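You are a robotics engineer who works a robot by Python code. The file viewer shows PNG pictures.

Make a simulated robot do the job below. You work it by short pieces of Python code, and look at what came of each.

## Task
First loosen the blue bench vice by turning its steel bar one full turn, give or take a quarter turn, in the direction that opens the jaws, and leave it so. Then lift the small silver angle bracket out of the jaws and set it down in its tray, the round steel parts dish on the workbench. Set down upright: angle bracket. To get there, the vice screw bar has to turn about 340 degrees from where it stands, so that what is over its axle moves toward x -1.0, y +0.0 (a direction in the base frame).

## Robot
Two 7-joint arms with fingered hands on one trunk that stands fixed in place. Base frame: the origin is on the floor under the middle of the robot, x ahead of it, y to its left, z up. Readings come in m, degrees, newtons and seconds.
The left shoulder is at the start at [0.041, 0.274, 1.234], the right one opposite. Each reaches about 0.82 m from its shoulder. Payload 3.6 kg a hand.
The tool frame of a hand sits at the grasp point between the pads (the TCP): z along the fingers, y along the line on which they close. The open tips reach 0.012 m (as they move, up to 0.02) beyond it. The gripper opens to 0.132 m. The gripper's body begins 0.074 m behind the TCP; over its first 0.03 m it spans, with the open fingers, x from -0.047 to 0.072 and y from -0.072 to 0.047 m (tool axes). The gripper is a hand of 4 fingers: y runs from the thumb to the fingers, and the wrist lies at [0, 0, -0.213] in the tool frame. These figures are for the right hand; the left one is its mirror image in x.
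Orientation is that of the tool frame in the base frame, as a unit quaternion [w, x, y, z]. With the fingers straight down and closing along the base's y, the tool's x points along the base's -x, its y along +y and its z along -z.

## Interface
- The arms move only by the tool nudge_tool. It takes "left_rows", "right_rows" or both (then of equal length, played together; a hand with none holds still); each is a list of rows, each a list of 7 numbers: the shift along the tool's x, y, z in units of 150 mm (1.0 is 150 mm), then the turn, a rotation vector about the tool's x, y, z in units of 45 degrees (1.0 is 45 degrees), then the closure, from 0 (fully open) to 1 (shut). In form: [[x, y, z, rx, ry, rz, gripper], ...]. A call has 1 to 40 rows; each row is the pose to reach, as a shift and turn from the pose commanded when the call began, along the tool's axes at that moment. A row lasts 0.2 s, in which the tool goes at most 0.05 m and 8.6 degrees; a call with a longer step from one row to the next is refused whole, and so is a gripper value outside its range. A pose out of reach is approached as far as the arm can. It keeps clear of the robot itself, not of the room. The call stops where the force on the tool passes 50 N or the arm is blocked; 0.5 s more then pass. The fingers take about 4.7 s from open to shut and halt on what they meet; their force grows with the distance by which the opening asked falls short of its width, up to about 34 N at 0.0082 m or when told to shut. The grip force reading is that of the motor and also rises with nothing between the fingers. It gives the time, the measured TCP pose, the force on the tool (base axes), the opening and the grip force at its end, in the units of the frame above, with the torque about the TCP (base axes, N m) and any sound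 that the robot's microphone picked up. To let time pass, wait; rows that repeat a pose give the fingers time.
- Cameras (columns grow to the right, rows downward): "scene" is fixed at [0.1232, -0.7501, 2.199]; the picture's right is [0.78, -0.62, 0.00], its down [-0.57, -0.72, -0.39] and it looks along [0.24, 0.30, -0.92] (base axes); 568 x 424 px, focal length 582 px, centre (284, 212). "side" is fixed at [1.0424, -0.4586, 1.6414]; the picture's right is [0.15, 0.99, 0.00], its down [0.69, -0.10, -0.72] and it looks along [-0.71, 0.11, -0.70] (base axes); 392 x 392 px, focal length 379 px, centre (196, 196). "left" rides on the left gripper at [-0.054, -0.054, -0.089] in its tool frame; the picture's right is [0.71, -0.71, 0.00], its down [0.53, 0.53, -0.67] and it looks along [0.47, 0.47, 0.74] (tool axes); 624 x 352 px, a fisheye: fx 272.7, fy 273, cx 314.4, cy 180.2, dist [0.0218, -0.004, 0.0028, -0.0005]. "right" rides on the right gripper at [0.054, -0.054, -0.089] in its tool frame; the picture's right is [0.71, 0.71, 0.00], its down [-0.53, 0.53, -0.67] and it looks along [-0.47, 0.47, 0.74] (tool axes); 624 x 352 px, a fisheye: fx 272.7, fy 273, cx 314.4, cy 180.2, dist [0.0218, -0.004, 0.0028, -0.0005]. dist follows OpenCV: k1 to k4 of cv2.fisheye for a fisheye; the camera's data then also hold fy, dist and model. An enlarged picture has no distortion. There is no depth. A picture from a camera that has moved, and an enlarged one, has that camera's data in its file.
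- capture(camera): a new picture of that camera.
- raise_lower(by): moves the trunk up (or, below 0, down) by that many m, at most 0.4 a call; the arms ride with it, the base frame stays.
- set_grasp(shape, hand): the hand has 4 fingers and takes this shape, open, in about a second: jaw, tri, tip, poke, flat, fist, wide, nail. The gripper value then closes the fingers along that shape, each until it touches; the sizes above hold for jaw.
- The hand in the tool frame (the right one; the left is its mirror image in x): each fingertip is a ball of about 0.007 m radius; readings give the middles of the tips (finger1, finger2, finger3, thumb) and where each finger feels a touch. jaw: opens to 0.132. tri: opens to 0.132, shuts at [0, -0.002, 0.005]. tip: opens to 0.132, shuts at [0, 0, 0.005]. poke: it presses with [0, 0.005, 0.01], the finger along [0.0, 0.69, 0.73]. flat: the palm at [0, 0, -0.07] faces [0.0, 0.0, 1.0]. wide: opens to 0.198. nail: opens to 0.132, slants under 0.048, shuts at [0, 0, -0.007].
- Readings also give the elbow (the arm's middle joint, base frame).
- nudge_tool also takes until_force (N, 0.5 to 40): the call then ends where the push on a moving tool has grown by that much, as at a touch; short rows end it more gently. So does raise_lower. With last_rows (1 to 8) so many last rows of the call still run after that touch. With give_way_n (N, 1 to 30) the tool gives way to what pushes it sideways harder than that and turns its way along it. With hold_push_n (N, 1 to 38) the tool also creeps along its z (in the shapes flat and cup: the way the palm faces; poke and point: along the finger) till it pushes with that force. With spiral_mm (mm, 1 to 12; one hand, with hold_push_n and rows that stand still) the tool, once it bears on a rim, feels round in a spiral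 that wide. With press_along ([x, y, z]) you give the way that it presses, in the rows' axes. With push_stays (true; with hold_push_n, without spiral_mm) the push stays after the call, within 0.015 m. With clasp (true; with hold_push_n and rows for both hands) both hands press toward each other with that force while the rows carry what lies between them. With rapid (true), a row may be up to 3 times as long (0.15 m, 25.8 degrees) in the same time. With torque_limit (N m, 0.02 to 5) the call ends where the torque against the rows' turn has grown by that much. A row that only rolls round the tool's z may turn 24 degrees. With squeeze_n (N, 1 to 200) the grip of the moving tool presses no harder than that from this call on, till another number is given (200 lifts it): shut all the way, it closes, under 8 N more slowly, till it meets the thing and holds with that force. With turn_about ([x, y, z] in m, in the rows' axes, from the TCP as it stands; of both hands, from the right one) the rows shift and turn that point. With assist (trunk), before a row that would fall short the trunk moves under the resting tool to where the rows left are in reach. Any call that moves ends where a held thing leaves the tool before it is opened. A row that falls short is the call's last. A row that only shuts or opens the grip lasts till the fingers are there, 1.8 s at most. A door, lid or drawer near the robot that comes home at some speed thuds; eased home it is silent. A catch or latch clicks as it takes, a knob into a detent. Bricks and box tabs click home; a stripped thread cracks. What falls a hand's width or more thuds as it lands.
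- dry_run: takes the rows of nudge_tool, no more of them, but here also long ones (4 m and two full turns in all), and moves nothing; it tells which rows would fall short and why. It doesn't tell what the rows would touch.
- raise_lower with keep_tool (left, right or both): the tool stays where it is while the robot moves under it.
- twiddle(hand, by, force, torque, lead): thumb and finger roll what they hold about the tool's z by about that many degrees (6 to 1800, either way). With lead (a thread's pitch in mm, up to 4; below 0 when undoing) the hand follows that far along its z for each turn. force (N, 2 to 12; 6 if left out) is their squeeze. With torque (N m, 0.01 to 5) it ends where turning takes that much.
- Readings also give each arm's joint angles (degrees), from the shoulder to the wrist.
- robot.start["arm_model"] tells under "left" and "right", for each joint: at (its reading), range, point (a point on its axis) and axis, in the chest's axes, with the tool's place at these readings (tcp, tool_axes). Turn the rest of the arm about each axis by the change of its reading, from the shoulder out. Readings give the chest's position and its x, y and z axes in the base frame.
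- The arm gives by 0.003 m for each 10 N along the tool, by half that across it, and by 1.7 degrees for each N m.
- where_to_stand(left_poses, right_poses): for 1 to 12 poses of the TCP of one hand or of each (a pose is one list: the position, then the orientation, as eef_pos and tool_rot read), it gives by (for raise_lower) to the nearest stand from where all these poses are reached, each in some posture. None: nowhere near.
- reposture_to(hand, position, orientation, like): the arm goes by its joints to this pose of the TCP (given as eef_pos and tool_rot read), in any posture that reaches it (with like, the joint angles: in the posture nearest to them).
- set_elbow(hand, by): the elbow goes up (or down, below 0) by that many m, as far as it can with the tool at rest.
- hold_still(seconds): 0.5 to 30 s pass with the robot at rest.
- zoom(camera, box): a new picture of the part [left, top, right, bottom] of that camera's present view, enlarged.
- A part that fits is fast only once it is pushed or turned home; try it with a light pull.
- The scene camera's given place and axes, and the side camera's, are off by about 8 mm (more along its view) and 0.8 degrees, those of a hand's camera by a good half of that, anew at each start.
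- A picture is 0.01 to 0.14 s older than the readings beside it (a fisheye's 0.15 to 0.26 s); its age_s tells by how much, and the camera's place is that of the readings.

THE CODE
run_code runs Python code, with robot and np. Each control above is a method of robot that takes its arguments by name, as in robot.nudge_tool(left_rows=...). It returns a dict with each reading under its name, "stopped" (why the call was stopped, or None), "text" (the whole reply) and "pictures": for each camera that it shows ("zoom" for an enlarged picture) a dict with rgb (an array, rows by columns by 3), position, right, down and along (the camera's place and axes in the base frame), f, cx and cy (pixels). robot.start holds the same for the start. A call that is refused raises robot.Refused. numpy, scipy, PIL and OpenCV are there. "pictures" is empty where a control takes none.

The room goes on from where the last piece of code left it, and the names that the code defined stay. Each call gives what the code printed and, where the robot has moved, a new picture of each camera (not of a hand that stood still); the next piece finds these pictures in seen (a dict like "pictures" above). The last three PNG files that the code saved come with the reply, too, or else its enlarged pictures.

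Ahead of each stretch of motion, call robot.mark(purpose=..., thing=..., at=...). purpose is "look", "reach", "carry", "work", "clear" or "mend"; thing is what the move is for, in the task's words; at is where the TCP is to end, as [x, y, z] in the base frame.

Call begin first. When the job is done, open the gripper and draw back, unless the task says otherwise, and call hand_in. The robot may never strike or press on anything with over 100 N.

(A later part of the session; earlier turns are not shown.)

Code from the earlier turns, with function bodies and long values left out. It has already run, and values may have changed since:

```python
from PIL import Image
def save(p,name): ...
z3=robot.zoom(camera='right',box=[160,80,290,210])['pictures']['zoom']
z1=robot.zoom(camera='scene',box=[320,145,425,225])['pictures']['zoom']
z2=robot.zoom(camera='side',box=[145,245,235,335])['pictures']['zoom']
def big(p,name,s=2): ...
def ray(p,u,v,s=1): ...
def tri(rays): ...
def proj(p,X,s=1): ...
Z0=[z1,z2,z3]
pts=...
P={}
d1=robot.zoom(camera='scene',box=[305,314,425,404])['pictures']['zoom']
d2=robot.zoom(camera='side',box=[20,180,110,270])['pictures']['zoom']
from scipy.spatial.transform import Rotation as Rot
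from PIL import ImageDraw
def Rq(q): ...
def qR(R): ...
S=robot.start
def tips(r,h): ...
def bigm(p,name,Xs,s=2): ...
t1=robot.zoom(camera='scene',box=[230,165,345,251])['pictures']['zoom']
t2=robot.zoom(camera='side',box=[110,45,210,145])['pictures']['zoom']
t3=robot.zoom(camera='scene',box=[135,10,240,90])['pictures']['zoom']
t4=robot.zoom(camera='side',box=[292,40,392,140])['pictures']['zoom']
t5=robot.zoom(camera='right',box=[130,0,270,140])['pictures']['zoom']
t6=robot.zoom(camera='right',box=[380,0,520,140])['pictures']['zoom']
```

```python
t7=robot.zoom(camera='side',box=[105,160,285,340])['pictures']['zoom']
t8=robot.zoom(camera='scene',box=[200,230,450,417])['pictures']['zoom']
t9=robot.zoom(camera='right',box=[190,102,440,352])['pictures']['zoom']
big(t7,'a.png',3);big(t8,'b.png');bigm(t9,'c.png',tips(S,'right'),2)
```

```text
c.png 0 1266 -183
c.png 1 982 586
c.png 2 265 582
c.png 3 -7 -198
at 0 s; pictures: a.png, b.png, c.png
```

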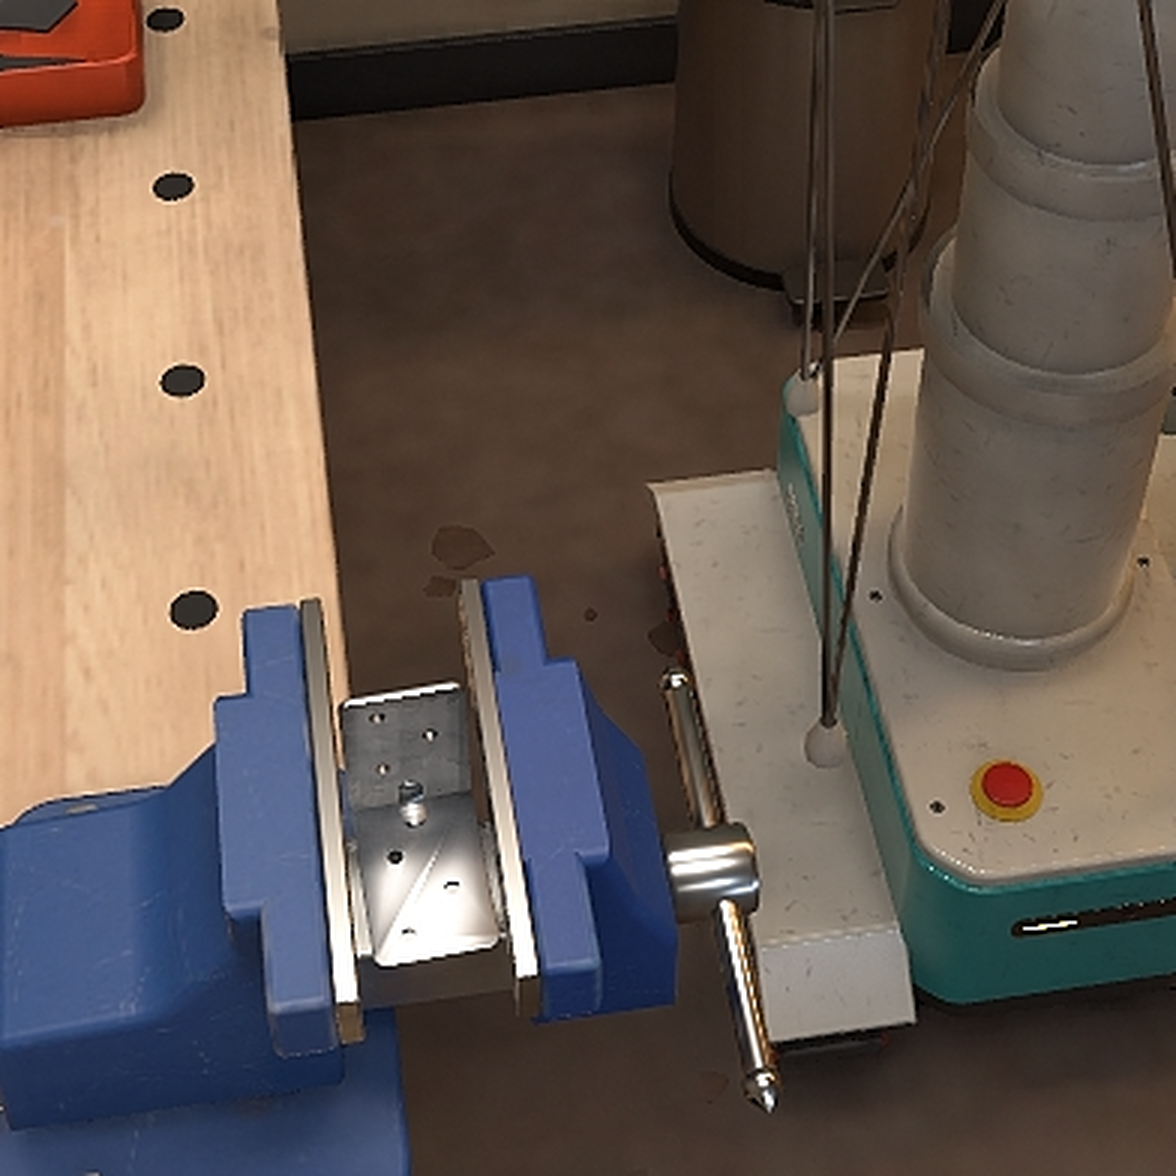

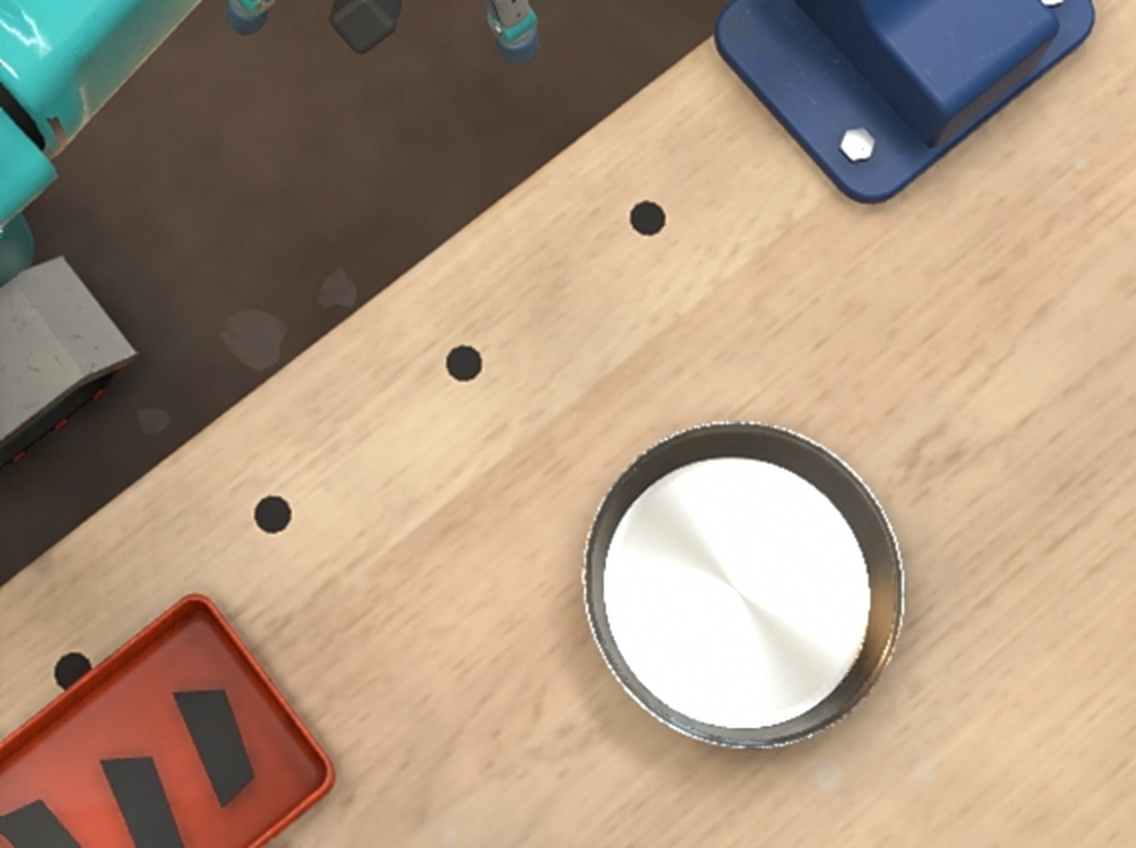

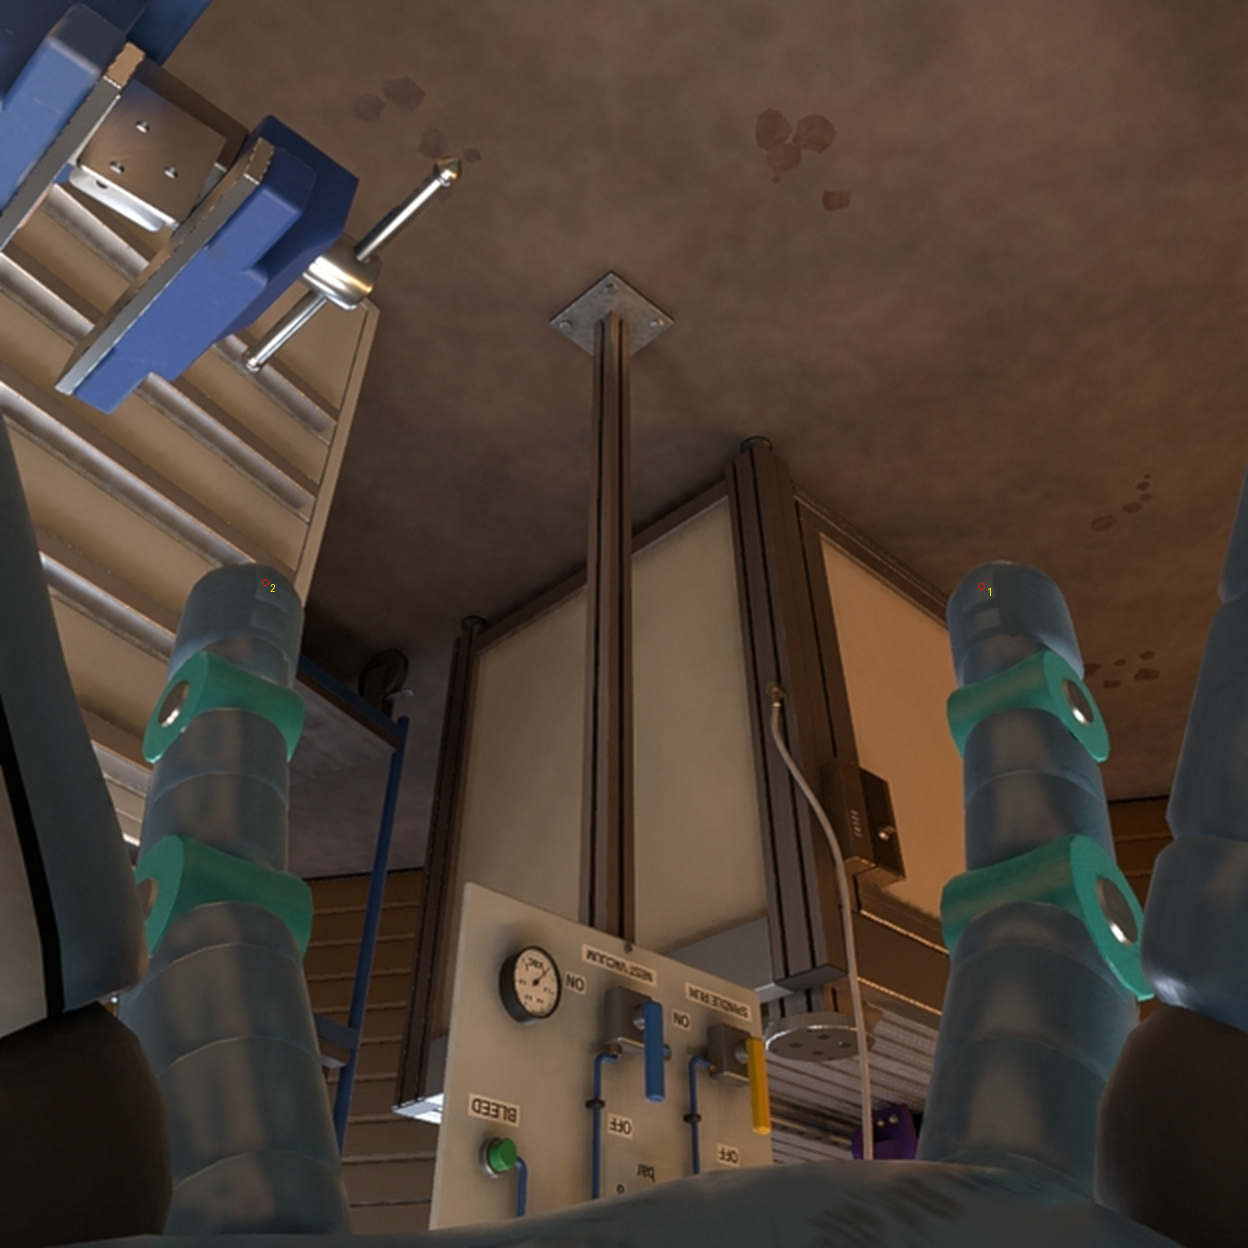

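```python
t10=robot.zoom(camera='scene',box=[270,70,370,145])['pictures']['zoom'];big(t10,'a.png')
from scipy.optimize import least_squares
OBS=[] # name, cam, picture, uv (at scale 1), sigma (rad)
def ob(name,cam,p,u,v,s=2,sig=0.001,R=None): OBS.append((name,cam,p,np.array([u/s,v/s]),sig))
for k,v in pts.items():
    for c,z,uv in zip(('scene','side','right'),Z0,v):
        if uv: ob(k,c,z,*uv)
ob('dish','scene',d1,542,435);ob('dish','side',d2,415,448)
for i,(a,b) in enumerate([((647,218),(194,609)),((464,363),(183,380)),((273,514),(173,186))]):
    ob('h%d'%i,'scene',t8,*a);ob('h%d'%i,'side',t7,*b,s=3)
ob('h0','right',t5,487,205,1)
ob('btn','right',t6,124,280,1);ob('btn','side',t7,1008,784,3)
ob('scr1','right',t6,101,253,1);ob('scr1','side',t7,937,806,3)
ob('scr2','right',t6,233,129,1);ob('scr2','side',t7,876,596,3)
KN={}
for h in('left','right'):
    T=tips(S,h);c=np.array(S[h+'_eef_pos'])
    for i in range(4):
        o=T[i]-c;o[2]=0
        KN[h+str(i)]=T[i]+0.002*o/np.linalg.norm(o)
for n,u,v in[('right0',237,683),('right2',885,205),('right3',828,745)]: ob(n,'scene',t1,u,v,sig=0.002)
for n,u,v in[('left0',918,293),('left2',268,703),('left3',826,753)]: ob(n,'scene',t3,u,v,sig=0.002)
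for n,u,v in[('right1',679,453),('right2',422,636),('right3',108,501)]: ob(n,'side',t2,u,v,sig=0.0025)
for n,u,v in[('left0',584,684),('left1',714,501),('left3',178,548),('left2',337,388)]: ob(n,'side',t4,u,v,sig=0.0025)
ob('right1','right',t9,1000,595,sig=0.015);ob('right2','right',t9,247,595,sig=0.015)
CAMS=['scene','side','right','left']
def corr(p,c,cp):
    # cp: per camera rotvec, shift in camera axes
    B=np.array([p['right'],p['down'],p['along']]).T
    U,_,Vt=np.linalg.svd(B);B=U@Vt
    x=cp[CAMS.index(c)]
    B2=B@Rot.from_rotvec(x[:3]).as_matrix()
    q=dict(p);q['position']=p['position']+B@x[3:];q['right'],q['down'],q['along']=B2.T
    return q
EXTRA=[]
def bundle(verbose=True):
    global CP,P
    names=sorted({o[0] for o in OBS if o[0] not in KN})
    X0=[tri([ray(o[2],*o[3]) for o in OBS if o[0]==n])[0] for n in names]
    def res(x):
        cp=x[:24].reshape(4,6);X=dict(zip(names,x[24:].reshape(-1,3)));X.update(KN)
        r=[];cache={}
        for n,c,p,uv,sig in OBS:
            if id(p) not in cache: cache[id(p)]=corr(p,c,cp)
            r+=list((proj(cache[id(p)],X[n])-uv)/p['f']/sig)
        for i in range(4):
            k=1 if i<2 else 0.55
            r+=list(cp[i,:3]/(0.011*k))+list(cp[i,3:]/(np.array([.006,.006,.01])*k))
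        for f in EXTRA: r+=list(f(X))
        return np.array(r)
    sol=least_squares(res,np.r_[np.zeros(24),np.ravel(X0)],x_scale=0.01)
    CP=sol.x[:24].reshape(4,6);P=dict(zip(names,sol.x[24:].reshape(-1,3)))
    sd=np.sqrt(np.diag(np.linalg.inv(sol.jac.T@sol.jac)))[24:].reshape(-1,3)
    if verbose:
        print('cost',sol.cost,len(sol.fun),len(sol.x));print(CP)
        for n,s in zip(names,sd): print(n,P[n],s)
        for o,r in zip(OBS,sol.fun[:2*len(OBS)].reshape(-1,2)):
            if np.abs(r).max()>1.8: print('res',o[0],o[1],r)
EXTRA.append(lambda X:[(X['h0'][2]-X['h2'][2])/0.0005,(X['h0'][2]-X['h1'][2])/0.0005,(X['mj_near_in'][2]-X['mj_far_in'][2])/0.0005,(X['mj_near_in'][2]-X['fj_near_in'][2])/0.0005,(X['fj_far_in'][2]-X['fj_near_in'][2])/0.0005])
bundle()
```

```text
cost 10.296283961298768 151 78
[[-0.0088 -0.0127  0.0027 -0.0069 -0.0031  0.015 ]
 [ 0.0043  0.0009  0.005   0.0033 -0.0012  0.0015]
 [-0.0029 -0.0004  0.0007 -0.0003 -0.0006  0.0062]
 [-0.     -0.     -0.      0.      0.     -0.    ]]
ball_far [ 0.6908 -0.3515  0.9279] [0.0016 0.0014 0.0023]
ball_near [ 0.5392 -0.3519  0.9291] [0.0014 0.0012 0.0022]
btn [ 0.1726 -0.0518  0.2455] [0.0054 0.0057 0.0141]
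dish [ 0.3567 -0.6893  0.8932] [0.0021 0.0019 0.0031]
fj_far_in [ 0.6869 -0.4698  1.0062] [0.0016 0.0014 0.0018]
fj_near_in [ 0.5449 -0.4702  1.0062] [0.0013 0.0011 0.0017]
h0 [ 0.4447 -0.5214  0.8818] [0.0016 0.0014 0.0027]
h1 [ 0.3251 -0.5211  0.8818] [0.0019 0.0016 0.0027]
h2 [ 0.2051 -0.5216  0.8818] [0.0021 0.0018 0.0027]
holeB1 [ 0.6188 -0.4383  0.9473] [0.0017 0.0014 0.0026]
holeB2 [ 0.6329 -0.454   0.9471] [0.0015 0.0013 0.0021]
hole_low [ 0.5837 -0.4562  0.9649] [0.0015 0.0012 0.002 ]
hole_mid [ 0.5829 -0.4399  0.9795] [0.0014 0.0012 0.0019]
hole_top [ 0.5838 -0.4561  0.9934] [0.0014 0.0012 0.0018]
mj_far_in [ 0.6863 -0.4242  1.0063] [0.0015 0.0013 0.0017]
mj_near_in [ 0.5451 -0.4247  1.0063] [0.0013 0.0011 0.0017]
scr1 [ 0.1777 -0.0992  0.2399] [0.0053 0.0053 0.0142]
scr2 [ 0.0003 -0.0977  0.2358] [0.008  0.0061 0.0166]
at 0 s; pictures: a.png
```

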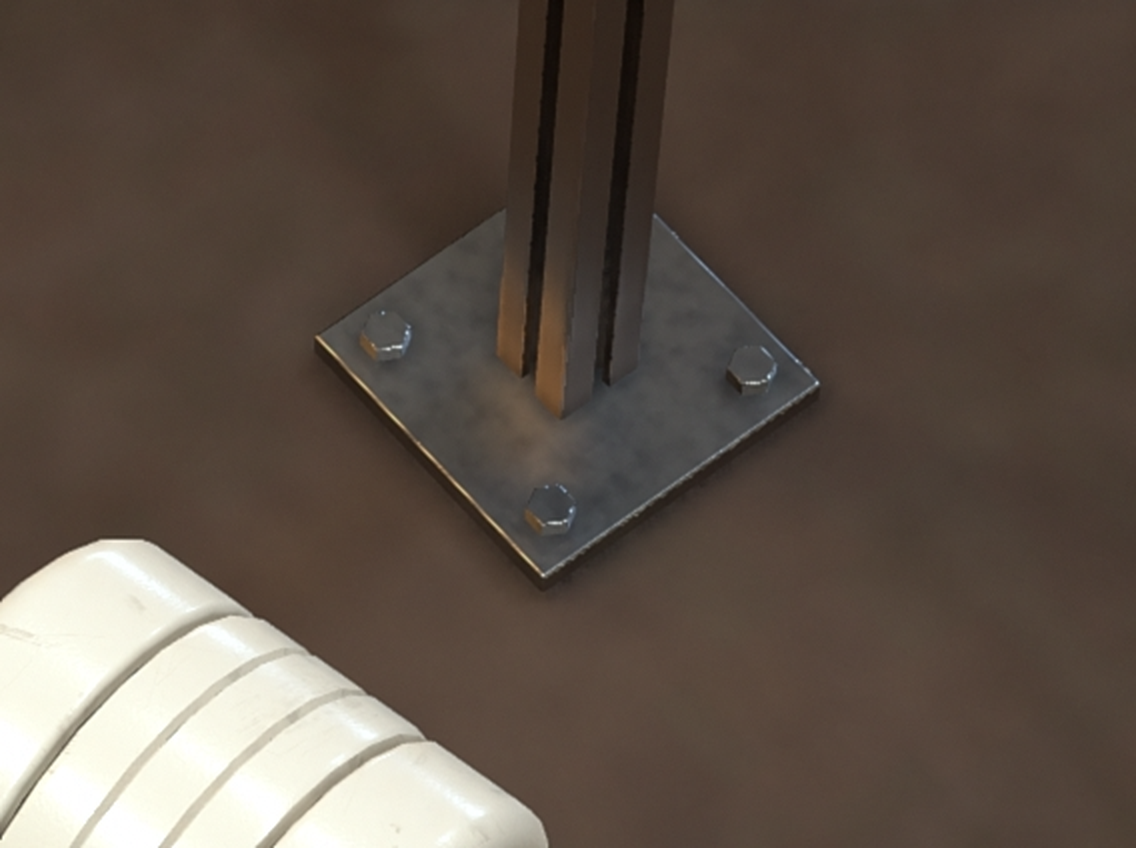

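```python
for n,a,b in[('pl0',(541,578),(611,272)),('pl1',(316,337),(675,322)),('pl2',(820,383),(551,323))]:
    ob(n,'scene',t10,*a);ob(n,'right',t9,*b,sig=0.002)
EXTRA.append(lambda X:[(X['pl%d'%i][2]-0.011)/0.003 for i in range(3)])
ob('top_a','scene',z1,513,526);ob('top_a','side',z2,262,171);ob('top_a','right',z3,563,678,sig=0.002)
ob('slide_c','scene',z1,637,468);ob('slide_c','side',z2,330,510,sig=0.004)
bundle()
C1,C2,C3=[corr(z,c,CP) for z,c in zip(Z0,CAMS)]
def onplane(p,u,v,ax,val,s=2):
    o,d=ray(p,u,v,s);return o+d*(val-o[ax])/d[ax]
hz=(P['ball_far'][2]+P['ball_near'][2])/2
for uv in[(541,368),(640,356),(650,478),(555,488),(597,465),(633,460),(642,712),(695,708),(678,745)]: print(uv,onplane(C2,*uv,2,hz))
for uv in[(278,335),(358,253),(335,405),(440,330),(66,543),(632,125)]: print(uv,onplane(C1,*uv,2,hz))
print('bracket')
for uv in[(104,200),(268,174),(118,340),(280,313)]: print(uv,onplane(C2,*uv,0,0.585))
for uv in[(150,548),(316,520),(118,340),(280,313)]: print(uv,onplane(C2,*uv,2,0.947))
for uv in[(362,552),(565,675),(660,500),(478,390)]: print(uv,onplane(C3,*uv,0,0.582))
```

```text
cost 11.547447366641865 176 93
[[-0.0103 -0.0126  0.0026 -0.007  -0.005   0.0151]
 [ 0.0049  0.0011  0.005   0.0032 -0.0009  0.0016]
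 [-0.0049 -0.0007  0.0006 -0.0003 -0.0014  0.0061]
 [ 0.      0.      0.      0.     -0.      0.    ]]
ball_far [ 0.6908 -0.3515  0.9282] [0.0016 0.0014 0.0022]
ball_near [ 0.5392 -0.3519  0.9293] [0.0014 0.0012 0.0022]
btn [ 0.1743 -0.0526  0.2493] [0.0048 0.0055 0.0131]
dish [ 0.3567 -0.6893  0.8934] [0.0021 0.0019 0.0031]
fj_far_in [ 0.6869 -0.4698  1.0063] [0.0016 0.0014 0.0017]
fj_near_in [ 0.5447 -0.4703  1.0063] [0.0013 0.0011 0.0017]
h0 [ 0.4447 -0.5213  0.882 ] [0.0016 0.0014 0.0027]
h1 [ 0.3251 -0.5212  0.882 ] [0.0019 0.0016 0.0027]
h2 [ 0.205  -0.5216  0.882 ] [0.0021 0.0018 0.0027]
holeB1 [ 0.6187 -0.4384  0.9473] [0.0017 0.0014 0.0026]
holeB2 [ 0.6329 -0.454   0.9473] [0.0015 0.0013 0.002 ]
hole_low [ 0.5837 -0.4563  0.9649] [0.0014 0.0012 0.0019]
hole_mid [ 0.5829 -0.44    0.9795] [0.0014 0.0012 0.0019]
hole_top [ 0.5838 -0.4562  0.9934] [0.0014 0.0012 0.0018]
mj_far_in [ 0.6863 -0.4243  1.0064] [0.0015 0.0013 0.0017]
mj_near_in [ 0.545  -0.4248  1.0064] [0.0012 0.0011 0.0017]
pl0 [1.0278 0.2216 0.0109] [0.0061 0.0052 0.003 ]
pl1 [1.0277 0.36   0.0109] [0.0062 0.0056 0.003 ]
pl2 [1.1664 0.2228 0.0109] [0.0065 0.0054 0.003 ]
scr1 [ 0.1794 -0.0998  0.2437] [0.0048 0.0051 0.0132]
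scr2 [ 0.0029 -0.0986  0.2403] [0.0072 0.0059 0.0155]
slide_c [ 0.6364 -0.4206  0.9429] [0.0022 0.0019 0.0042]
top_a [ 0.5825 -0.4296  1.0042] [0.0014 0.0012 0.0018]
(541, 368) [ 0.5978 -0.3651  0.9288]
(640, 356) [ 0.5982 -0.3402  0.9288]
(650, 478) [ 0.632  -0.3444  0.9288]
(555, 488) [ 0.6312 -0.3675  0.9288]
(597, 465) [ 0.6266 -0.3564  0.9288]
(633, 460) [ 0.6266 -0.3475  0.9288]
(642, 712) [ 0.6906 -0.3579  0.9288]
(695, 708) [ 0.6915 -0.3457  0.9288]
(678, 745) [ 0.6997 -0.3513  0.9288]
(278, 335) [ 0.6009 -0.3417  0.9288]
(358, 253) [ 0.6284 -0.3373  0.9288]
(335, 405) [ 0.5996 -0.3629  0.9288]
(440, 330) [ 0.6302 -0.3635  0.9288]
(66, 543) [ 0.5307 -0.3515  0.9288]
(632, 125) [ 0.6986 -0.3515  0.9288]
bracket
(104, 200) [ 0.585  -0.4671  1.0041]
(268, 174) [ 0.585  -0.4288  1.0061]
(118, 340) [ 0.585 -0.468  0.946]
(280, 313) [ 0.585  -0.4281  0.9484]
(150, 548) [ 0.6427 -0.4652  0.947 ]
(316, 520) [ 0.6414 -0.4263  0.947 ]
(118, 340) [ 0.5857 -0.468   0.947 ]
(280, 313) [ 0.5841 -0.4281  0.947 ]
(362, 552) [ 0.582  -0.4673  1.0059]
(565, 675) [ 0.582  -0.4294  1.004 ]
(660, 500) [ 0.582  -0.4286  0.9419]
(478, 390) [ 0.582  -0.4667  0.947 ]
at 0 s; pictures: none, as the robot has not moved
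```

```python
AX=np.array([0.615,-0.352,0.929])
def Rz_to(z,xhint):
    z=np.array(z,float);z/=np.linalg.norm(z);x=np.array(xhint,float);x-=z*(x@z);x/=np.linalg.norm(x);return np.array([x,np.cross(z,x),z]).T
def rot(ax,deg): return Rot.from_rotvec(np.array(ax,float)/np.linalg.norm(ax)*np.radians(deg)).as_matrix()
def pose(p,R): return [float(a) for a in p]+qR(R)
Rside=Rz_to([0,-1,0],[-1,0,0])
for h in('right','left'):
    r=robot.where_to_stand(**{h+'_poses':[pose(AX,Rside@rot([0,0,1],a)) for a in range(0,360,45)]});print(h,r['text'])
for yaw in(15,30,45):
    R=rot([0,0,1],yaw)@Rside
    r=robot.where_to_stand(right_poses=[pose(AX+0.06*np.array([np.cos(a),0,np.sin(a)]),R) for a in np.radians(range(0,360,45))]);print(yaw,r['text'])
Rd=Rz_to([0,0,-1],[-1,0,0])
for yaw in(90,-90):
    R=rot([0,0,1],yaw)@Rd
    r=robot.where_to_stand(right_poses=[pose([0.583,-0.448,0.99],R),pose([0.583,-0.448,1.08],R),pose([0.34,-0.69,0.94],R),pose([0.34,-0.69,1.08],R)]);print(yaw,r['text'])
```

```text
right by: -0.4
left by: None
15 by: -0.4
30 by: -0.4
45 by: -0.3
90 by: None
-90 by: None
at 0 s; pictures: scene, side
```

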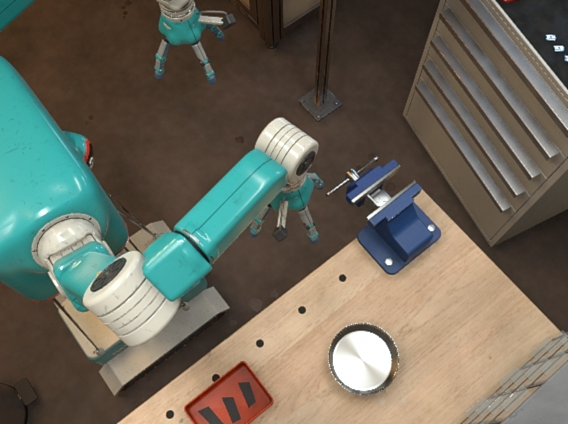

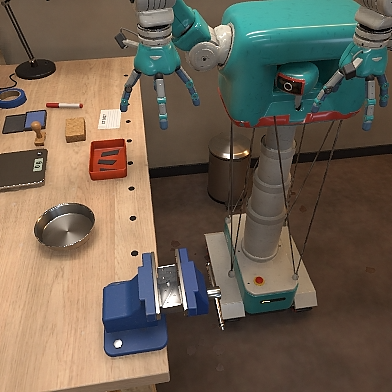

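```python
for p in([0.583,-0.448,0.99],[0.583,-0.448,1.08],[0.34,-0.69,0.94],[0.34,-0.69,1.08]):
    for yaw in(90,-90):
        R=rot([0,0,1],yaw)@Rd
        print(p,yaw,robot.where_to_stand(right_poses=[pose(p,R)])['text'])
M=S['arm_model']['right']
Q0=np.array(M['at']);RNG=np.array(M['range']);PT=np.array(M['point']);AXS=np.array(M['axis']);AXS/=np.linalg.norm(AXS,axis=1)[:,None]
def rodr(a,t):
    K=np.array([[0,-a[2],a[1]],[a[2],0,-a[0]],[-a[1],a[0],0]]);return np.eye(3)+np.sin(t)*K+(1-np.cos(t))*K@K
CH=np.array(S['chest position']);CR=np.array(S['chest axes']).T
def fk(q,dz=0,full=False):
    R=np.eye(3);t=np.zeros(3);pts=[]
    for i in range(7):
        pts.append(CH+[0,0,dz]+CR@(R@PT[i]+t))
        Ri=rodr(AXS[i],np.radians(q[i]-Q0[i]));t=t+R@(PT[i]-Ri@PT[i]);R=R@Ri
    p=CH+[0,0,dz]+CR@(R@np.array(M['tcp'])+t);Rt=CR@R@np.array(M['tool_axes']).T
    return (p,Rt,np.array(pts)) if full else (p,Rt)
print(fk(Q0,0,True))
for e in(2,10,20,30,40,60):
    q=Q0.copy();q[3]=e;_,_,pp=fk(q,0,True);print(e,np.linalg.norm(pp[5]-pp[1]))
```

```text
[0.583, -0.448, 0.99] 90 by: None
[0.583, -0.448, 0.99] -90 by: None
[0.583, -0.448, 1.08] 90 by: None
[0.583, -0.448, 1.08] -90 by: None
[0.34, -0.69, 0.94] 90 by: 0.0
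[0.34, -0.69, 0.94] -90 by: 0.0
[0.34, -0.69, 1.08] 90 by: 0.1
[0.34, -0.69, 1.08] -90 by: 0.1
(array([ 0.3606, -0.4245,  1.2452]), array([[-1.    ,  0.0009,  0.0011],
       [ 0.0009,  1.    ,  0.0008],
       [-0.0011,  0.0008, -1.    ]]), array([[ 0.0228, -0.2143,  1.2055],
       [ 0.0203, -0.2823,  1.2056],
       [ 0.0279, -0.3395,  1.2793],
       [ 0.0743, -0.4685,  1.4518],
       [ 0.1693, -0.4663,  1.4694],
       [ 0.3604, -0.4247,  1.4581],
       [ 0.3604, -0.4246,  1.4031]]))
2 0.6009423942886213
10 0.6028248351642473
20 0.6010546034969053
30 0.5947172155992884
40 0.5838611382959508
60 0.5489591029803987
at 0 s; pictures: scene, side
```

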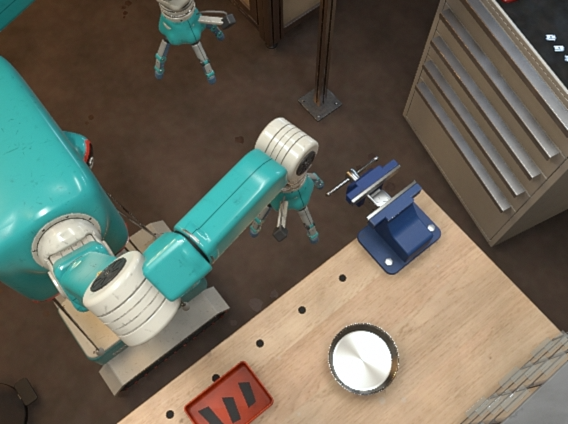

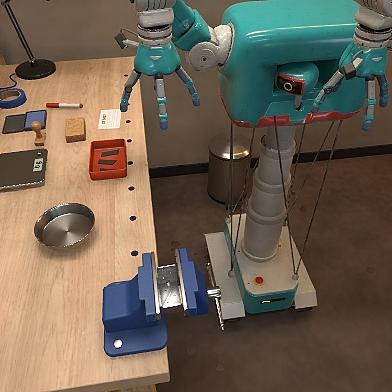

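```python
from scipy.spatial.transform import Slerp
cur=S
CMD=[np.array(S['right_eef_pos']),Rq(S['right_tool_rot'])]
def row(p,R,g,base=None):
    p0,R0=base or CMD
    return [float(a) for a in np.r_[R0.T@(np.array(p)-p0)/0.15,np.degrees(Rot.from_matrix(R0.T@R).as_rotvec())/45,g]]
for tx,ty in[(0,0),(10,0),(20,0),(0,5),(10,5),(0,10),(10,10),(0,15),(0,20)]:
    R=rot([1,0,0],-tx)@rot([0,1,0],-ty)@rot([0,0,1],-90)@Rd
    print(tx,ty,R[:,2],robot.where_to_stand(right_poses=[pose([0.583,-0.448,0.99],R),pose([0.583,-0.448,1.07],R)])['text'])
    print('   ',robot.dry_run(right_rows=[row([0.583,-0.448,1.07],R,0),row([0.583,-0.448,0.99],R,0)])['text'])
```

```text
0 0 [ 0.  0. -1.] by: None
    right hand would fall short: row 1, 2 (row 1: joint 1, 2 at its end (1 is at the shoulder); short by 0.103 m and 33.0 degrees; another posture of the arm reaches the last pose; with assist the robot looks for a place from which the rows are in reach)
right fingertips at the last pose, as now bent (base frame): [[0.583, -0.377, 0.987], [0.655, -0.449, 0.988], [0.583, -0.521, 0.987], [0.51, -0.449, 0.987]]
10 0 [ 0.     -0.1736 -0.9848] by: None
    right hand would fall short: row 1, 2 (row 1: joint 1, 2 at its end (1 is at the shoulder); short by 0.099 m and 32.0 degrees; another posture of the arm reaches the last pose; with assist the robot looks for a place from which the rows are in reach)
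right fingertips at the last pose, as now bent (base frame): [[0.583, -0.379, 0.975], [0.655, -0.45, 0.988], [0.583, -0.521, 1.0], [0.51, -0.45, 0.987]]
20 0 [ 0.     -0.342  -0.9397] by: None
    right hand would fall short: row 1, 2 (row 1: joint 1, 2, 7 at its end (1 is at the shoulder); short by 0.098 m and 32.0 degrees; another posture of the arm reaches the last pose; with assist the robot looks for a place from which the rows are in reach)
right fingertips at the last pose, as now bent (base frame): [[0.583, -0.383, 0.963], [0.655, -0.451, 0.988], [0.583, -0.519, 1.012], [0.51, -0.451, 0.987]]
0 5 [ 0.0872  0.     -0.9962] by: None
    right hand would fall short: row 1, 2 (row 1: joint 1, 2 at its end (1 is at the shoulder); short by 0.086 m and 28.0 degrees; another posture of the arm reaches the last pose; with assist the robot looks for a place from which the rows are in reach)
right fingertips at the last pose, as now bent (base frame): [[0.583, -0.377, 0.987], [0.655, -0.449, 0.994], [0.583, -0.521, 0.987], [0.51, -0.449, 0.981]]
10 5 [ 0.0872 -0.173  -0.9811] by: 0.0
    right hand would fall short: row 1, 2 (row 1: joint 1, 2 at its end (1 is at the shoulder); short by 0.083 m and 27.0 degrees; another posture of the arm reaches the last pose; with assist the robot looks for a place from which the rows are in reach)
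right fingertips at the last pose, as now bent (base frame): [[0.583, -0.379, 0.975], [0.655, -0.449, 0.994], [0.583, -0.521, 1.0], [0.51, -0.451, 0.981]]
0 10 [ 0.1736  0.     -0.9848] by: 0.0
    right hand would fall short: row 1, 2 (row 1: joint 1, 2 at its end (1 is at the shoulder); short by 0.067 m and 20.0 degrees; another posture of the arm reaches the last pose; with assist the robot looks for a place from which the rows are in reach)
right fingertips at the last pose, as now bent (base frame): [[0.584, -0.377, 0.987], [0.654, -0.449, 1.0], [0.583, -0.521, 0.987], [0.512, -0.449, 0.974]]
10 10 [ 0.1736 -0.171  -0.9698] by: 0.0
    right hand would fall short: row 1, 2 (row 1: joint 2, 7 at its end (1 is at the shoulder); short by 0.072 m and 23.0 degrees; another posture of the arm reaches the last pose; with assist the robot looks for a place from which the rows are in reach)
right fingertips at the last pose, as now bent (base frame): [[0.584, -0.379, 0.975], [0.654, -0.448, 1.0], [0.583, -0.521, 1.0], [0.512, -0.452, 0.975]]
0 15 [ 0.2588  0.     -0.9659] by: 0.0
    right hand would fall short: row 1, 2 (row 1: joint 1, 2, 7 at its end (1 is at the shoulder); short by 0.049 m and 16.0 degrees; another posture of the arm reaches the last pose; with assist the robot looks for a place from which the rows are in reach)
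right fingertips at the last pose, as now bent (base frame): [[0.584, -0.377, 0.987], [0.653, -0.449, 1.006], [0.584, -0.521, 0.988], [0.513, -0.449, 0.968]]
0 20 [ 0.342   0.     -0.9397] by: 0.0
    right hand would fall short: row 1, 2 (row 1: joint 2, 7 at its end (1 is at the shoulder); short by 0.043 m and 14.0 degrees; another posture of the arm reaches the last pose; with assist the robot looks for a place from which the rows are in reach)
right fingertips at the last pose, as now bent (base frame): [[0.584, -0.377, 0.988], [0.652, -0.449, 1.012], [0.584, -0.521, 0.988], [0.516, -0.449, 0.962]]
at 0 s; pictures: scene, side
```

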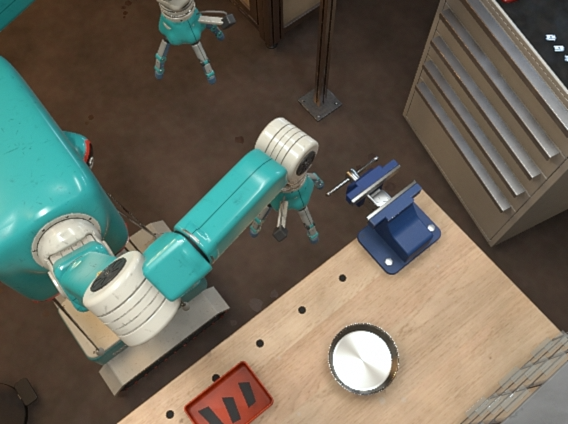

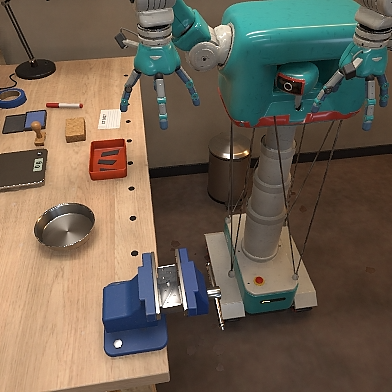

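```python
def ik(p,R,q0,w=0.002,dz=0,qref=None):
    qref=q0 if qref is None else qref
    def f(q):
        a,B=fk(q,dz);return np.r_[(a-p)*1000,np.degrees(Rot.from_matrix(B@R.T).as_rotvec())*3,w*(q-qref)]
    s=least_squares(f,np.clip(q0,RNG[:,0]+3.1,RNG[:,1]-3.1),bounds=(RNG[:,0]+3,RNG[:,1]-3))
    return s.x,np.linalg.norm(s.fun[:6])
def Rcrank(out,dip,sgn):
    u=np.array([np.cos(np.radians(dip)),0,-np.sin(np.radians(dip))])
    z=u*np.cos(np.radians(out))+np.array([0,-1,0])*np.sin(np.radians(out))
    return Rz_to(z,[0,sgn,0])
def circ(th,r=0.058,y=-0.353):
    # th: angle from +x toward +z (the way of opening)
    return np.array([AX[0]+r*np.cos(np.radians(th)),y,AX[2]+r*np.sin(np.radians(th))])
rng=np.random.default_rng(0)
np.set_printoptions(precision=3,suppress=True,linewidth=150)
for sgn in(1,-1):
    R=Rcrank(20,35,sgn);ft=np.array([-sgn*0.096,0,-0.012])
    for nm,p,RR in(('crank',circ(165)-R@ft,R),('crankfar',circ(-30)-R@ft,R),('pinch',np.array([0.583,-0.448,0.99]),rot([1,0,0],-8)@rot([0,1,0],-6)@Rz_to([0,0,-1],[0,sgn,0]))):
        print(sgn,nm,p)
        for q0 in [Q0,[70,20,0,60,0,0,0],[80,30,60,60,-60,60,100],[80,30,-60,60,60,60,0],[80,30,0,60,0,-60,0]]:
            q,e=ik(p,RR,np.array(q0,float));print('   ',q.round(),round(e,1),fk(q,0,True)[2][3])
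    rows=[row(circ(165,y=-0.32)-R@ft,R,0)]+[row(circ(t)-R@ft,R,0) for t in range(165,530,20)]
    print(robot.dry_run(right_rows=rows)['text'])
```

```text
1 crank [ 0.595 -0.267  0.919]
    [-63. 144.  41. 116.  27. -31. 114.] 158.9 [ 0.197 -0.485  1.353]
    [ 23. -14.   5.  96. -37. -63.  11.] 0.0 [ 0.16  -0.202  0.933]
    [ 24. -20.  12.  96. -40. -58.   5.] 0.0 [ 0.157 -0.171  0.943]
    [  28.   17.  -25.   96.  161.   79. -138.] 0.0 [ 0.2   -0.348  0.952]
    [ 25.   7. -14.  96. -26. -75.  31.] 0.0 [ 0.181 -0.3    0.933]
1 crankfar [ 0.701 -0.267  0.875]
    [-63. 144.  40. 108.  26. -21. 112.] 245.8 [ 0.197 -0.486  1.353]
    [ 42.  -2.   3.  57. -37. -51.  33.] 0.0 [ 0.253 -0.245  0.986]
    [ 51. -20.  47.  58. -59. -34.  11.] 0.0 [ 0.251 -0.16   1.016]
    [  45.   13.  -25.   58.  161.   58. -130.] 0.0 [ 0.271 -0.306  1.004]
    [ 42.   6. -11.  57. -28. -55.  41.] 0.0 [ 0.26  -0.276  0.991]
1 pinch [ 0.583 -0.448  0.99 ]
    [-63. 144.  34.  82. -38.  34. 169.] 91.9 [ 0.196 -0.488  1.351]
    [  53.   33.    0.   64.   22. -112.   -3.] 0.0 [ 0.295 -0.41   1.086]
    [  54.   32.    5.   61. -161.  112.  169.] 16.4 [ 0.299 -0.404  1.089]
    [ 85.  62. -93.  65.  96. -73.  19.] 0.0 [ 0.283 -0.475  1.259]
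    [  53.   33.    0.   64.   22. -112.   -3.] 0.0 [ 0.295 -0.41   1.086]
right hand would fall short: row 1, 2, 3, 4, 5, 6, 7, 8, 9, 10, 11, 12, 13, 14, 15, 16, 17, 18, 19, 20 (row 1: joint 2, 7 at its end (1 is at the shoulder); short by 0.254 m and 64.0 degrees; another posture of the arm reaches the last pose; with assist the robot looks for a place from which the rows are in reach)
right fingertips at the last pose, as now bent (base frame): [[0.619, -0.202, 0.904], [0.64, -0.27, 0.977], [0.579, -0.338, 0.932], [0.557, -0.27, 0.858]]
-1 crank [ 0.595 -0.267  0.919]
    [ -63.  144.   41.  116. -153.   31.  114.] 158.9 [ 0.197 -0.485  1.353]
    [ 60.  45. -77.  98.  12. -82. -91.] 0.0 [ 0.293 -0.435  1.115]
    [ 24. -20.  12.  96. 140.  58.   4.] 0.0 [ 0.157 -0.171  0.943]
    [ 24.   1.  -9.  96. 150.  72.  25.] 0.0 [ 0.174 -0.274  0.928]
    [ 60.  45. -77.  98.  12. -82. -91.] 0.0 [ 0.293 -0.435  1.115]
-1 crankfar [ 0.701 -0.267  0.875]
    [ -63.  144.   40.  108. -154.   21.  112.] 245.8 [ 0.197 -0.486  1.353]
    [  59.   28.  -67.   58.    7.  -61. -104.] 0.0 [ 0.311 -0.353  1.075]
    [ 51. -20.  47.  58. 121.  34.  11.] 0.0 [ 0.251 -0.16   1.016]
    [ 42.   1.  -3.  57. 147.  53.  36.] 0.0 [ 0.255 -0.258  0.987]
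    [  59.   28.  -68.   58.    8.  -61. -103.] 0.0 [ 0.312 -0.353  1.077]
-1 pinch [ 0.583 -0.448  0.99 ]
    [-63. 144.  41.  88. -67.  38.  22.] 79.7 [ 0.197 -0.486  1.353]
    [ 79.  62. -81.  65. -91.  79.  20.] 0.0 [ 0.281 -0.481  1.237]
    [108.  13. 144.  64.  57.  58. -43.] 0.0 [ 0.347 -0.248  1.297]
    [ 108.   52. -144.   64.  -44.   52.    8.] 0.0 [ 0.304 -0.413  1.333]
    [  64.    8.   49.   65.  -38. -108.  145.] 0.0 [ 0.328 -0.285  1.09 ]
right hand would fall short: row 1, 2, 3, 4, 5, 6, 7, 8, 9, 10, 11, 12, 13, 14, 15, 16, 17, 18, 19, 20 (row 1: joint 1, 2 at its end (1 is at the shoulder); short by 0.238 m and 51.0 degrees; another posture of the arm reaches the last pose; with assist the robot looks for a place from which the rows are in reach)
right fingertips at the last pose, as now bent (base frame): [[0.579, -0.338, 0.932], [0.558, -0.27, 0.859], [0.619, -0.202, 0.904], [0.641, -0.27, 0.978]]
at 0 s; pictures: scene, side
```

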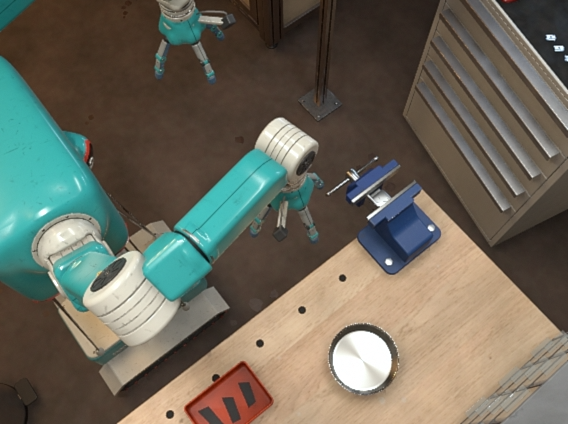

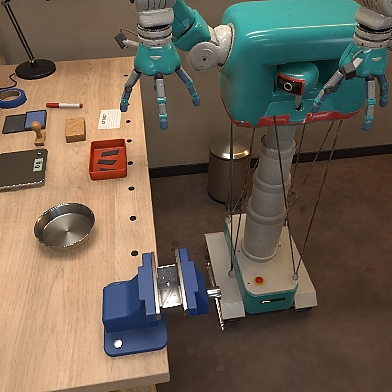

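```python
def showpath(qa,qb,n=8):
    tot=0;Rp=None
    for s in np.linspace(0,1,n+1):
        p,R,pp=fk(qa+(qb-qa)*s,0,True)
        if Rp is not None: tot+=np.degrees(Rot.from_matrix(R@Rp.T).magnitude())
        Rp=R
        print('     ',round(s,2),'tcp',p,'z',R[:,2],'wrist',pp[5],'elb',pp[3])
    print('      total turn',tot)
for sgn,out,dip,q0 in[(-1,25,55,[70,60,-90,85,-150,80,80]),(-1,25,65,[70,60,-90,85,-150,80,80]),(1,28,45,[60,45,-77,90,12,-80,89])]:
    R=Rcrank(out,dip,sgn);ft=np.array([-sgn*0.096,0,-0.012]);q=np.array(q0,float)
    print(sgn,out,dip)
    q,e=ik(circ(165,y=-0.30)-R@ft,R,q);showpath(Q0,q)
    for t in range(165,530,45):
        q,e=ik(circ(t)-R@ft,R,q);pp=fk(q,0,True)[2];print('  ',t,q.round(),round(e,1),pp[3],pp[5])
```

```text
-1 25 55
      0.0 tcp [ 0.361 -0.425  1.245] z [ 0.001  0.001 -1.   ] wrist [ 0.36  -0.425  1.458] elb [ 0.074 -0.469  1.452]
      0.12 tcp [ 0.354 -0.52   1.213] z [ 0.073  0.009 -0.997] wrist [ 0.338 -0.522  1.425] elb [ 0.049 -0.524  1.403]
      0.25 tcp [ 0.353 -0.579  1.144] z [ 0.076  0.024 -0.997] wrist [ 0.337 -0.584  1.356] elb [ 0.048 -0.565  1.339]
      0.38 tcp [ 0.369 -0.593  1.058] z [ 0.034  0.029 -0.999] wrist [ 0.361 -0.599  1.27 ] elb [ 0.072 -0.586  1.272]
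      0.5 tcp [ 0.402 -0.565  0.975] z [-0.018 -0.005 -1.   ] wrist [ 0.406 -0.564  1.188] elb [ 0.118 -0.583  1.211]
      0.62 tcp [ 0.448 -0.505  0.913] z [-0.034 -0.097 -0.995] wrist [ 0.455 -0.484  1.125] elb [ 0.178 -0.557  1.166]
      0.75 tcp [ 0.498 -0.423  0.879] z [ 0.039 -0.237 -0.971] wrist [ 0.49  -0.373  1.086] elb [ 0.241 -0.509  1.141]
      0.88 tcp [ 0.548 -0.327  0.876] z [ 0.231 -0.372 -0.899] wrist [ 0.499 -0.248  1.068] elb [ 0.297 -0.442  1.138]
      1.0 tcp [ 0.588 -0.218  0.902] z [ 0.52  -0.423 -0.742] wrist [ 0.478 -0.128  1.06 ] elb [ 0.336 -0.363  1.152]
      total turn 107.32296774917923
   165 [  72.   42.  -85.   88. -141.   83.   79.] 0.0 [ 0.323 -0.405  1.159] [ 0.478 -0.181  1.06 ]
   210 [  68.   38.  -87.   81. -144.   78.   80.] 0.0 [ 0.322 -0.391  1.134] [ 0.484 -0.181  1.016]
   255 [  68.   31.  -87.   65. -143.   70.   75.] 0.0 [ 0.327 -0.358  1.115] [ 0.519 -0.181  0.989]
   300 [  69.   23.  -85.   46. -140.   63.   66.] 0.0 [ 0.335 -0.315  1.112] [ 0.563 -0.181  0.995]
   345 [  73.   20.  -83.   37. -136.   62.   58.] 0.0 [ 0.342 -0.294  1.128] [ 0.59  -0.181  1.03 ]
   390 [  76.   27.  -82.   50. -135.   69.   60.] 0.0 [ 0.346 -0.324  1.155] [ 0.584 -0.181  1.074]
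   435 [  77.   36.  -82.   68. -135.   77.   66.] 0.0 [ 0.34  -0.367  1.175] [ 0.549 -0.181  1.101]
   480 [  75.   41.  -83.   83. -137.   82.   74.] 0.0 [ 0.329 -0.397  1.175] [ 0.505 -0.181  1.095]
   525 [  71.   42.  -85.   88. -141.   83.   79.] 0.0 [ 0.322 -0.405  1.157] [ 0.478 -0.181  1.06 ]
-1 25 65
      0.0 tcp [ 0.361 -0.425  1.245] z [ 0.001  0.001 -1.   ] wrist [ 0.36  -0.425  1.458] elb [ 0.074 -0.469  1.452]
      0.12 tcp [ 0.355 -0.517  1.216] z [ 0.082  0.032 -0.996] wrist [ 0.338 -0.524  1.428] elb [ 0.049 -0.525  1.402]
      0.25 tcp [ 0.356 -0.574  1.149] z [ 0.092  0.069 -0.993] wrist [ 0.336 -0.589  1.361] elb [ 0.049 -0.566  1.338]
      0.38 tcp [ 0.373 -0.586  1.064] z [ 0.05   0.097 -0.994] wrist [ 0.362 -0.607  1.275] elb [ 0.074 -0.586  1.27 ]
      0.5 tcp [ 0.406 -0.555  0.981] z [-0.014  0.086 -0.996] wrist [ 0.41  -0.574  1.193] elb [ 0.121 -0.582  1.209]
      0.62 tcp [ 0.45  -0.493  0.918] z [-0.06   0.008 -0.998] wrist [ 0.463 -0.494  1.13 ] elb [ 0.181 -0.555  1.165]
      0.75 tcp [ 0.496 -0.41   0.882] z [-0.03  -0.135 -0.99 ] wrist [ 0.503 -0.382  1.093] elb [ 0.245 -0.505  1.141]
      0.88 tcp [ 0.542 -0.318  0.875] z [ 0.117 -0.304 -0.945] wrist [ 0.517 -0.253  1.077] elb [ 0.301 -0.436  1.139]
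      1.0 tcp [ 0.581 -0.218  0.897] z [ 0.383 -0.423 -0.821] wrist [ 0.499 -0.128  1.072] elb [ 0.339 -0.355  1.155]
      total turn 108.81669924574429
   165 [  72.   40.  -83.   83. -131.   84.   70.] 0.0 [ 0.327 -0.396  1.161] [ 0.499 -0.181  1.072]
   210 [  69.   36.  -85.   76. -134.   80.   70.] 0.0 [ 0.326 -0.382  1.136] [ 0.505 -0.181  1.028]
   255 [  69.   29.  -85.   59. -133.   72.   63.] 0.0 [ 0.331 -0.344  1.117] [ 0.54  -0.181  1.001]
   300 [  71.   19.  -83.   35. -130.   65.   51.] 0.0 [ 0.337 -0.288  1.114] [ 0.584 -0.181  1.007]
   345 [  77.    9.  -88.   11. -116.   60.   36.] 0.5 [ 0.338 -0.228  1.128] [ 0.611 -0.181  1.042]
   390 [  80.   23.  -89.   38. -118.   69.   48.] 0.0 [ 0.351 -0.293  1.167] [ 0.605 -0.181  1.086]
   435 [  82.   34.  -90.   61. -119.   76.   58.] 0.0 [ 0.348 -0.346  1.197] [ 0.57  -0.181  1.113]
   480 [  82.   40.  -90.   77. -122.   80.   68.] 0.0 [ 0.339 -0.38   1.203] [ 0.526 -0.181  1.108]
   525 [  78.   41.  -92.   83. -125.   79.   74.] 0.0 [ 0.334 -0.389  1.187] [ 0.499 -0.181  1.072]
1 28 45
      0.0 tcp [ 0.361 -0.425  1.245] z [ 0.001  0.001 -1.   ] wrist [ 0.36  -0.425  1.458] elb [ 0.074 -0.469  1.452]
      0.12 tcp [ 0.427 -0.445  1.244] z [ 0.41   0.358 -0.839] wrist [ 0.34  -0.521  1.423] elb [ 0.051 -0.525  1.401]
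      0.25 tcp [ 0.494 -0.482  1.249] z [ 0.733  0.476 -0.486] wrist [ 0.338 -0.583  1.352] elb [ 0.05  -0.566  1.336]
      0.38 tcp [ 0.556 -0.524  1.226] z [ 0.918  0.353 -0.178] wrist [ 0.361 -0.6    1.264] elb [ 0.072 -0.587  1.266]
      0.5 tcp [ 0.613 -0.542  1.162] z [ 0.99   0.118 -0.073] wrist [ 0.402 -0.567  1.178] elb [ 0.114 -0.584  1.201]
      0.62 tcp [ 0.656 -0.507  1.071] z [ 0.98  -0.087 -0.179] wrist [ 0.448 -0.489  1.109] elb [ 0.169 -0.558  1.149]
      0.75 tcp [ 0.672 -0.422  0.982] z [ 0.896 -0.213 -0.39 ] wrist [ 0.482 -0.377  1.065] elb [ 0.229 -0.509  1.116]
      0.88 tcp [ 0.651 -0.315  0.923] z [ 0.757 -0.315 -0.572] wrist [ 0.49  -0.248  1.044] elb [ 0.283 -0.443  1.103]
      1.0 tcp [ 0.598 -0.221  0.905] z [ 0.624 -0.469 -0.624] wrist [ 0.465 -0.121  1.038] elb [ 0.323 -0.363  1.108]
      total turn 182.53425699978305
   165 [ 63.  39. -76.  88.  22. -88.  81.] 0.0 [ 0.309 -0.405  1.115] [ 0.465 -0.174  1.038]
   210 [ 60.  36. -78.  81.  19. -83.  83.] 0.0 [ 0.307 -0.39   1.093] [ 0.471 -0.174  0.994]
   255 [ 61.  29. -79.  65.  19. -74.  80.] 0.0 [ 0.313 -0.356  1.082] [ 0.506 -0.174  0.967]
   300 [ 64.  22. -78.  47.  21. -65.  74.] 0.0 [ 0.324 -0.314  1.087] [ 0.55  -0.174  0.972]
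   345 [ 68.  20. -76.  39.  25. -63.  68.] 0.0 [ 0.334 -0.296  1.105] [ 0.577 -0.174  1.008]
   390 [ 70.  26. -74.  52.  26. -70.  68.] 0.0 [ 0.338 -0.327  1.127] [ 0.572 -0.174  1.052]
   435 [ 70.  34. -74.  70.  27. -80.  71.] 0.0 [ 0.331 -0.369  1.139] [ 0.536 -0.174  1.079]
   480 [ 67.  39. -74.  84.  25. -87.  77.] 0.0 [ 0.319 -0.398  1.134] [ 0.492 -0.174  1.073]
   525 [ 63.  39. -76.  88.  22. -88.  81.] 0.0 [ 0.309 -0.405  1.115] [ 0.465 -0.174  1.038]
at 0 s; pictures: none, as the robot has not moved
```

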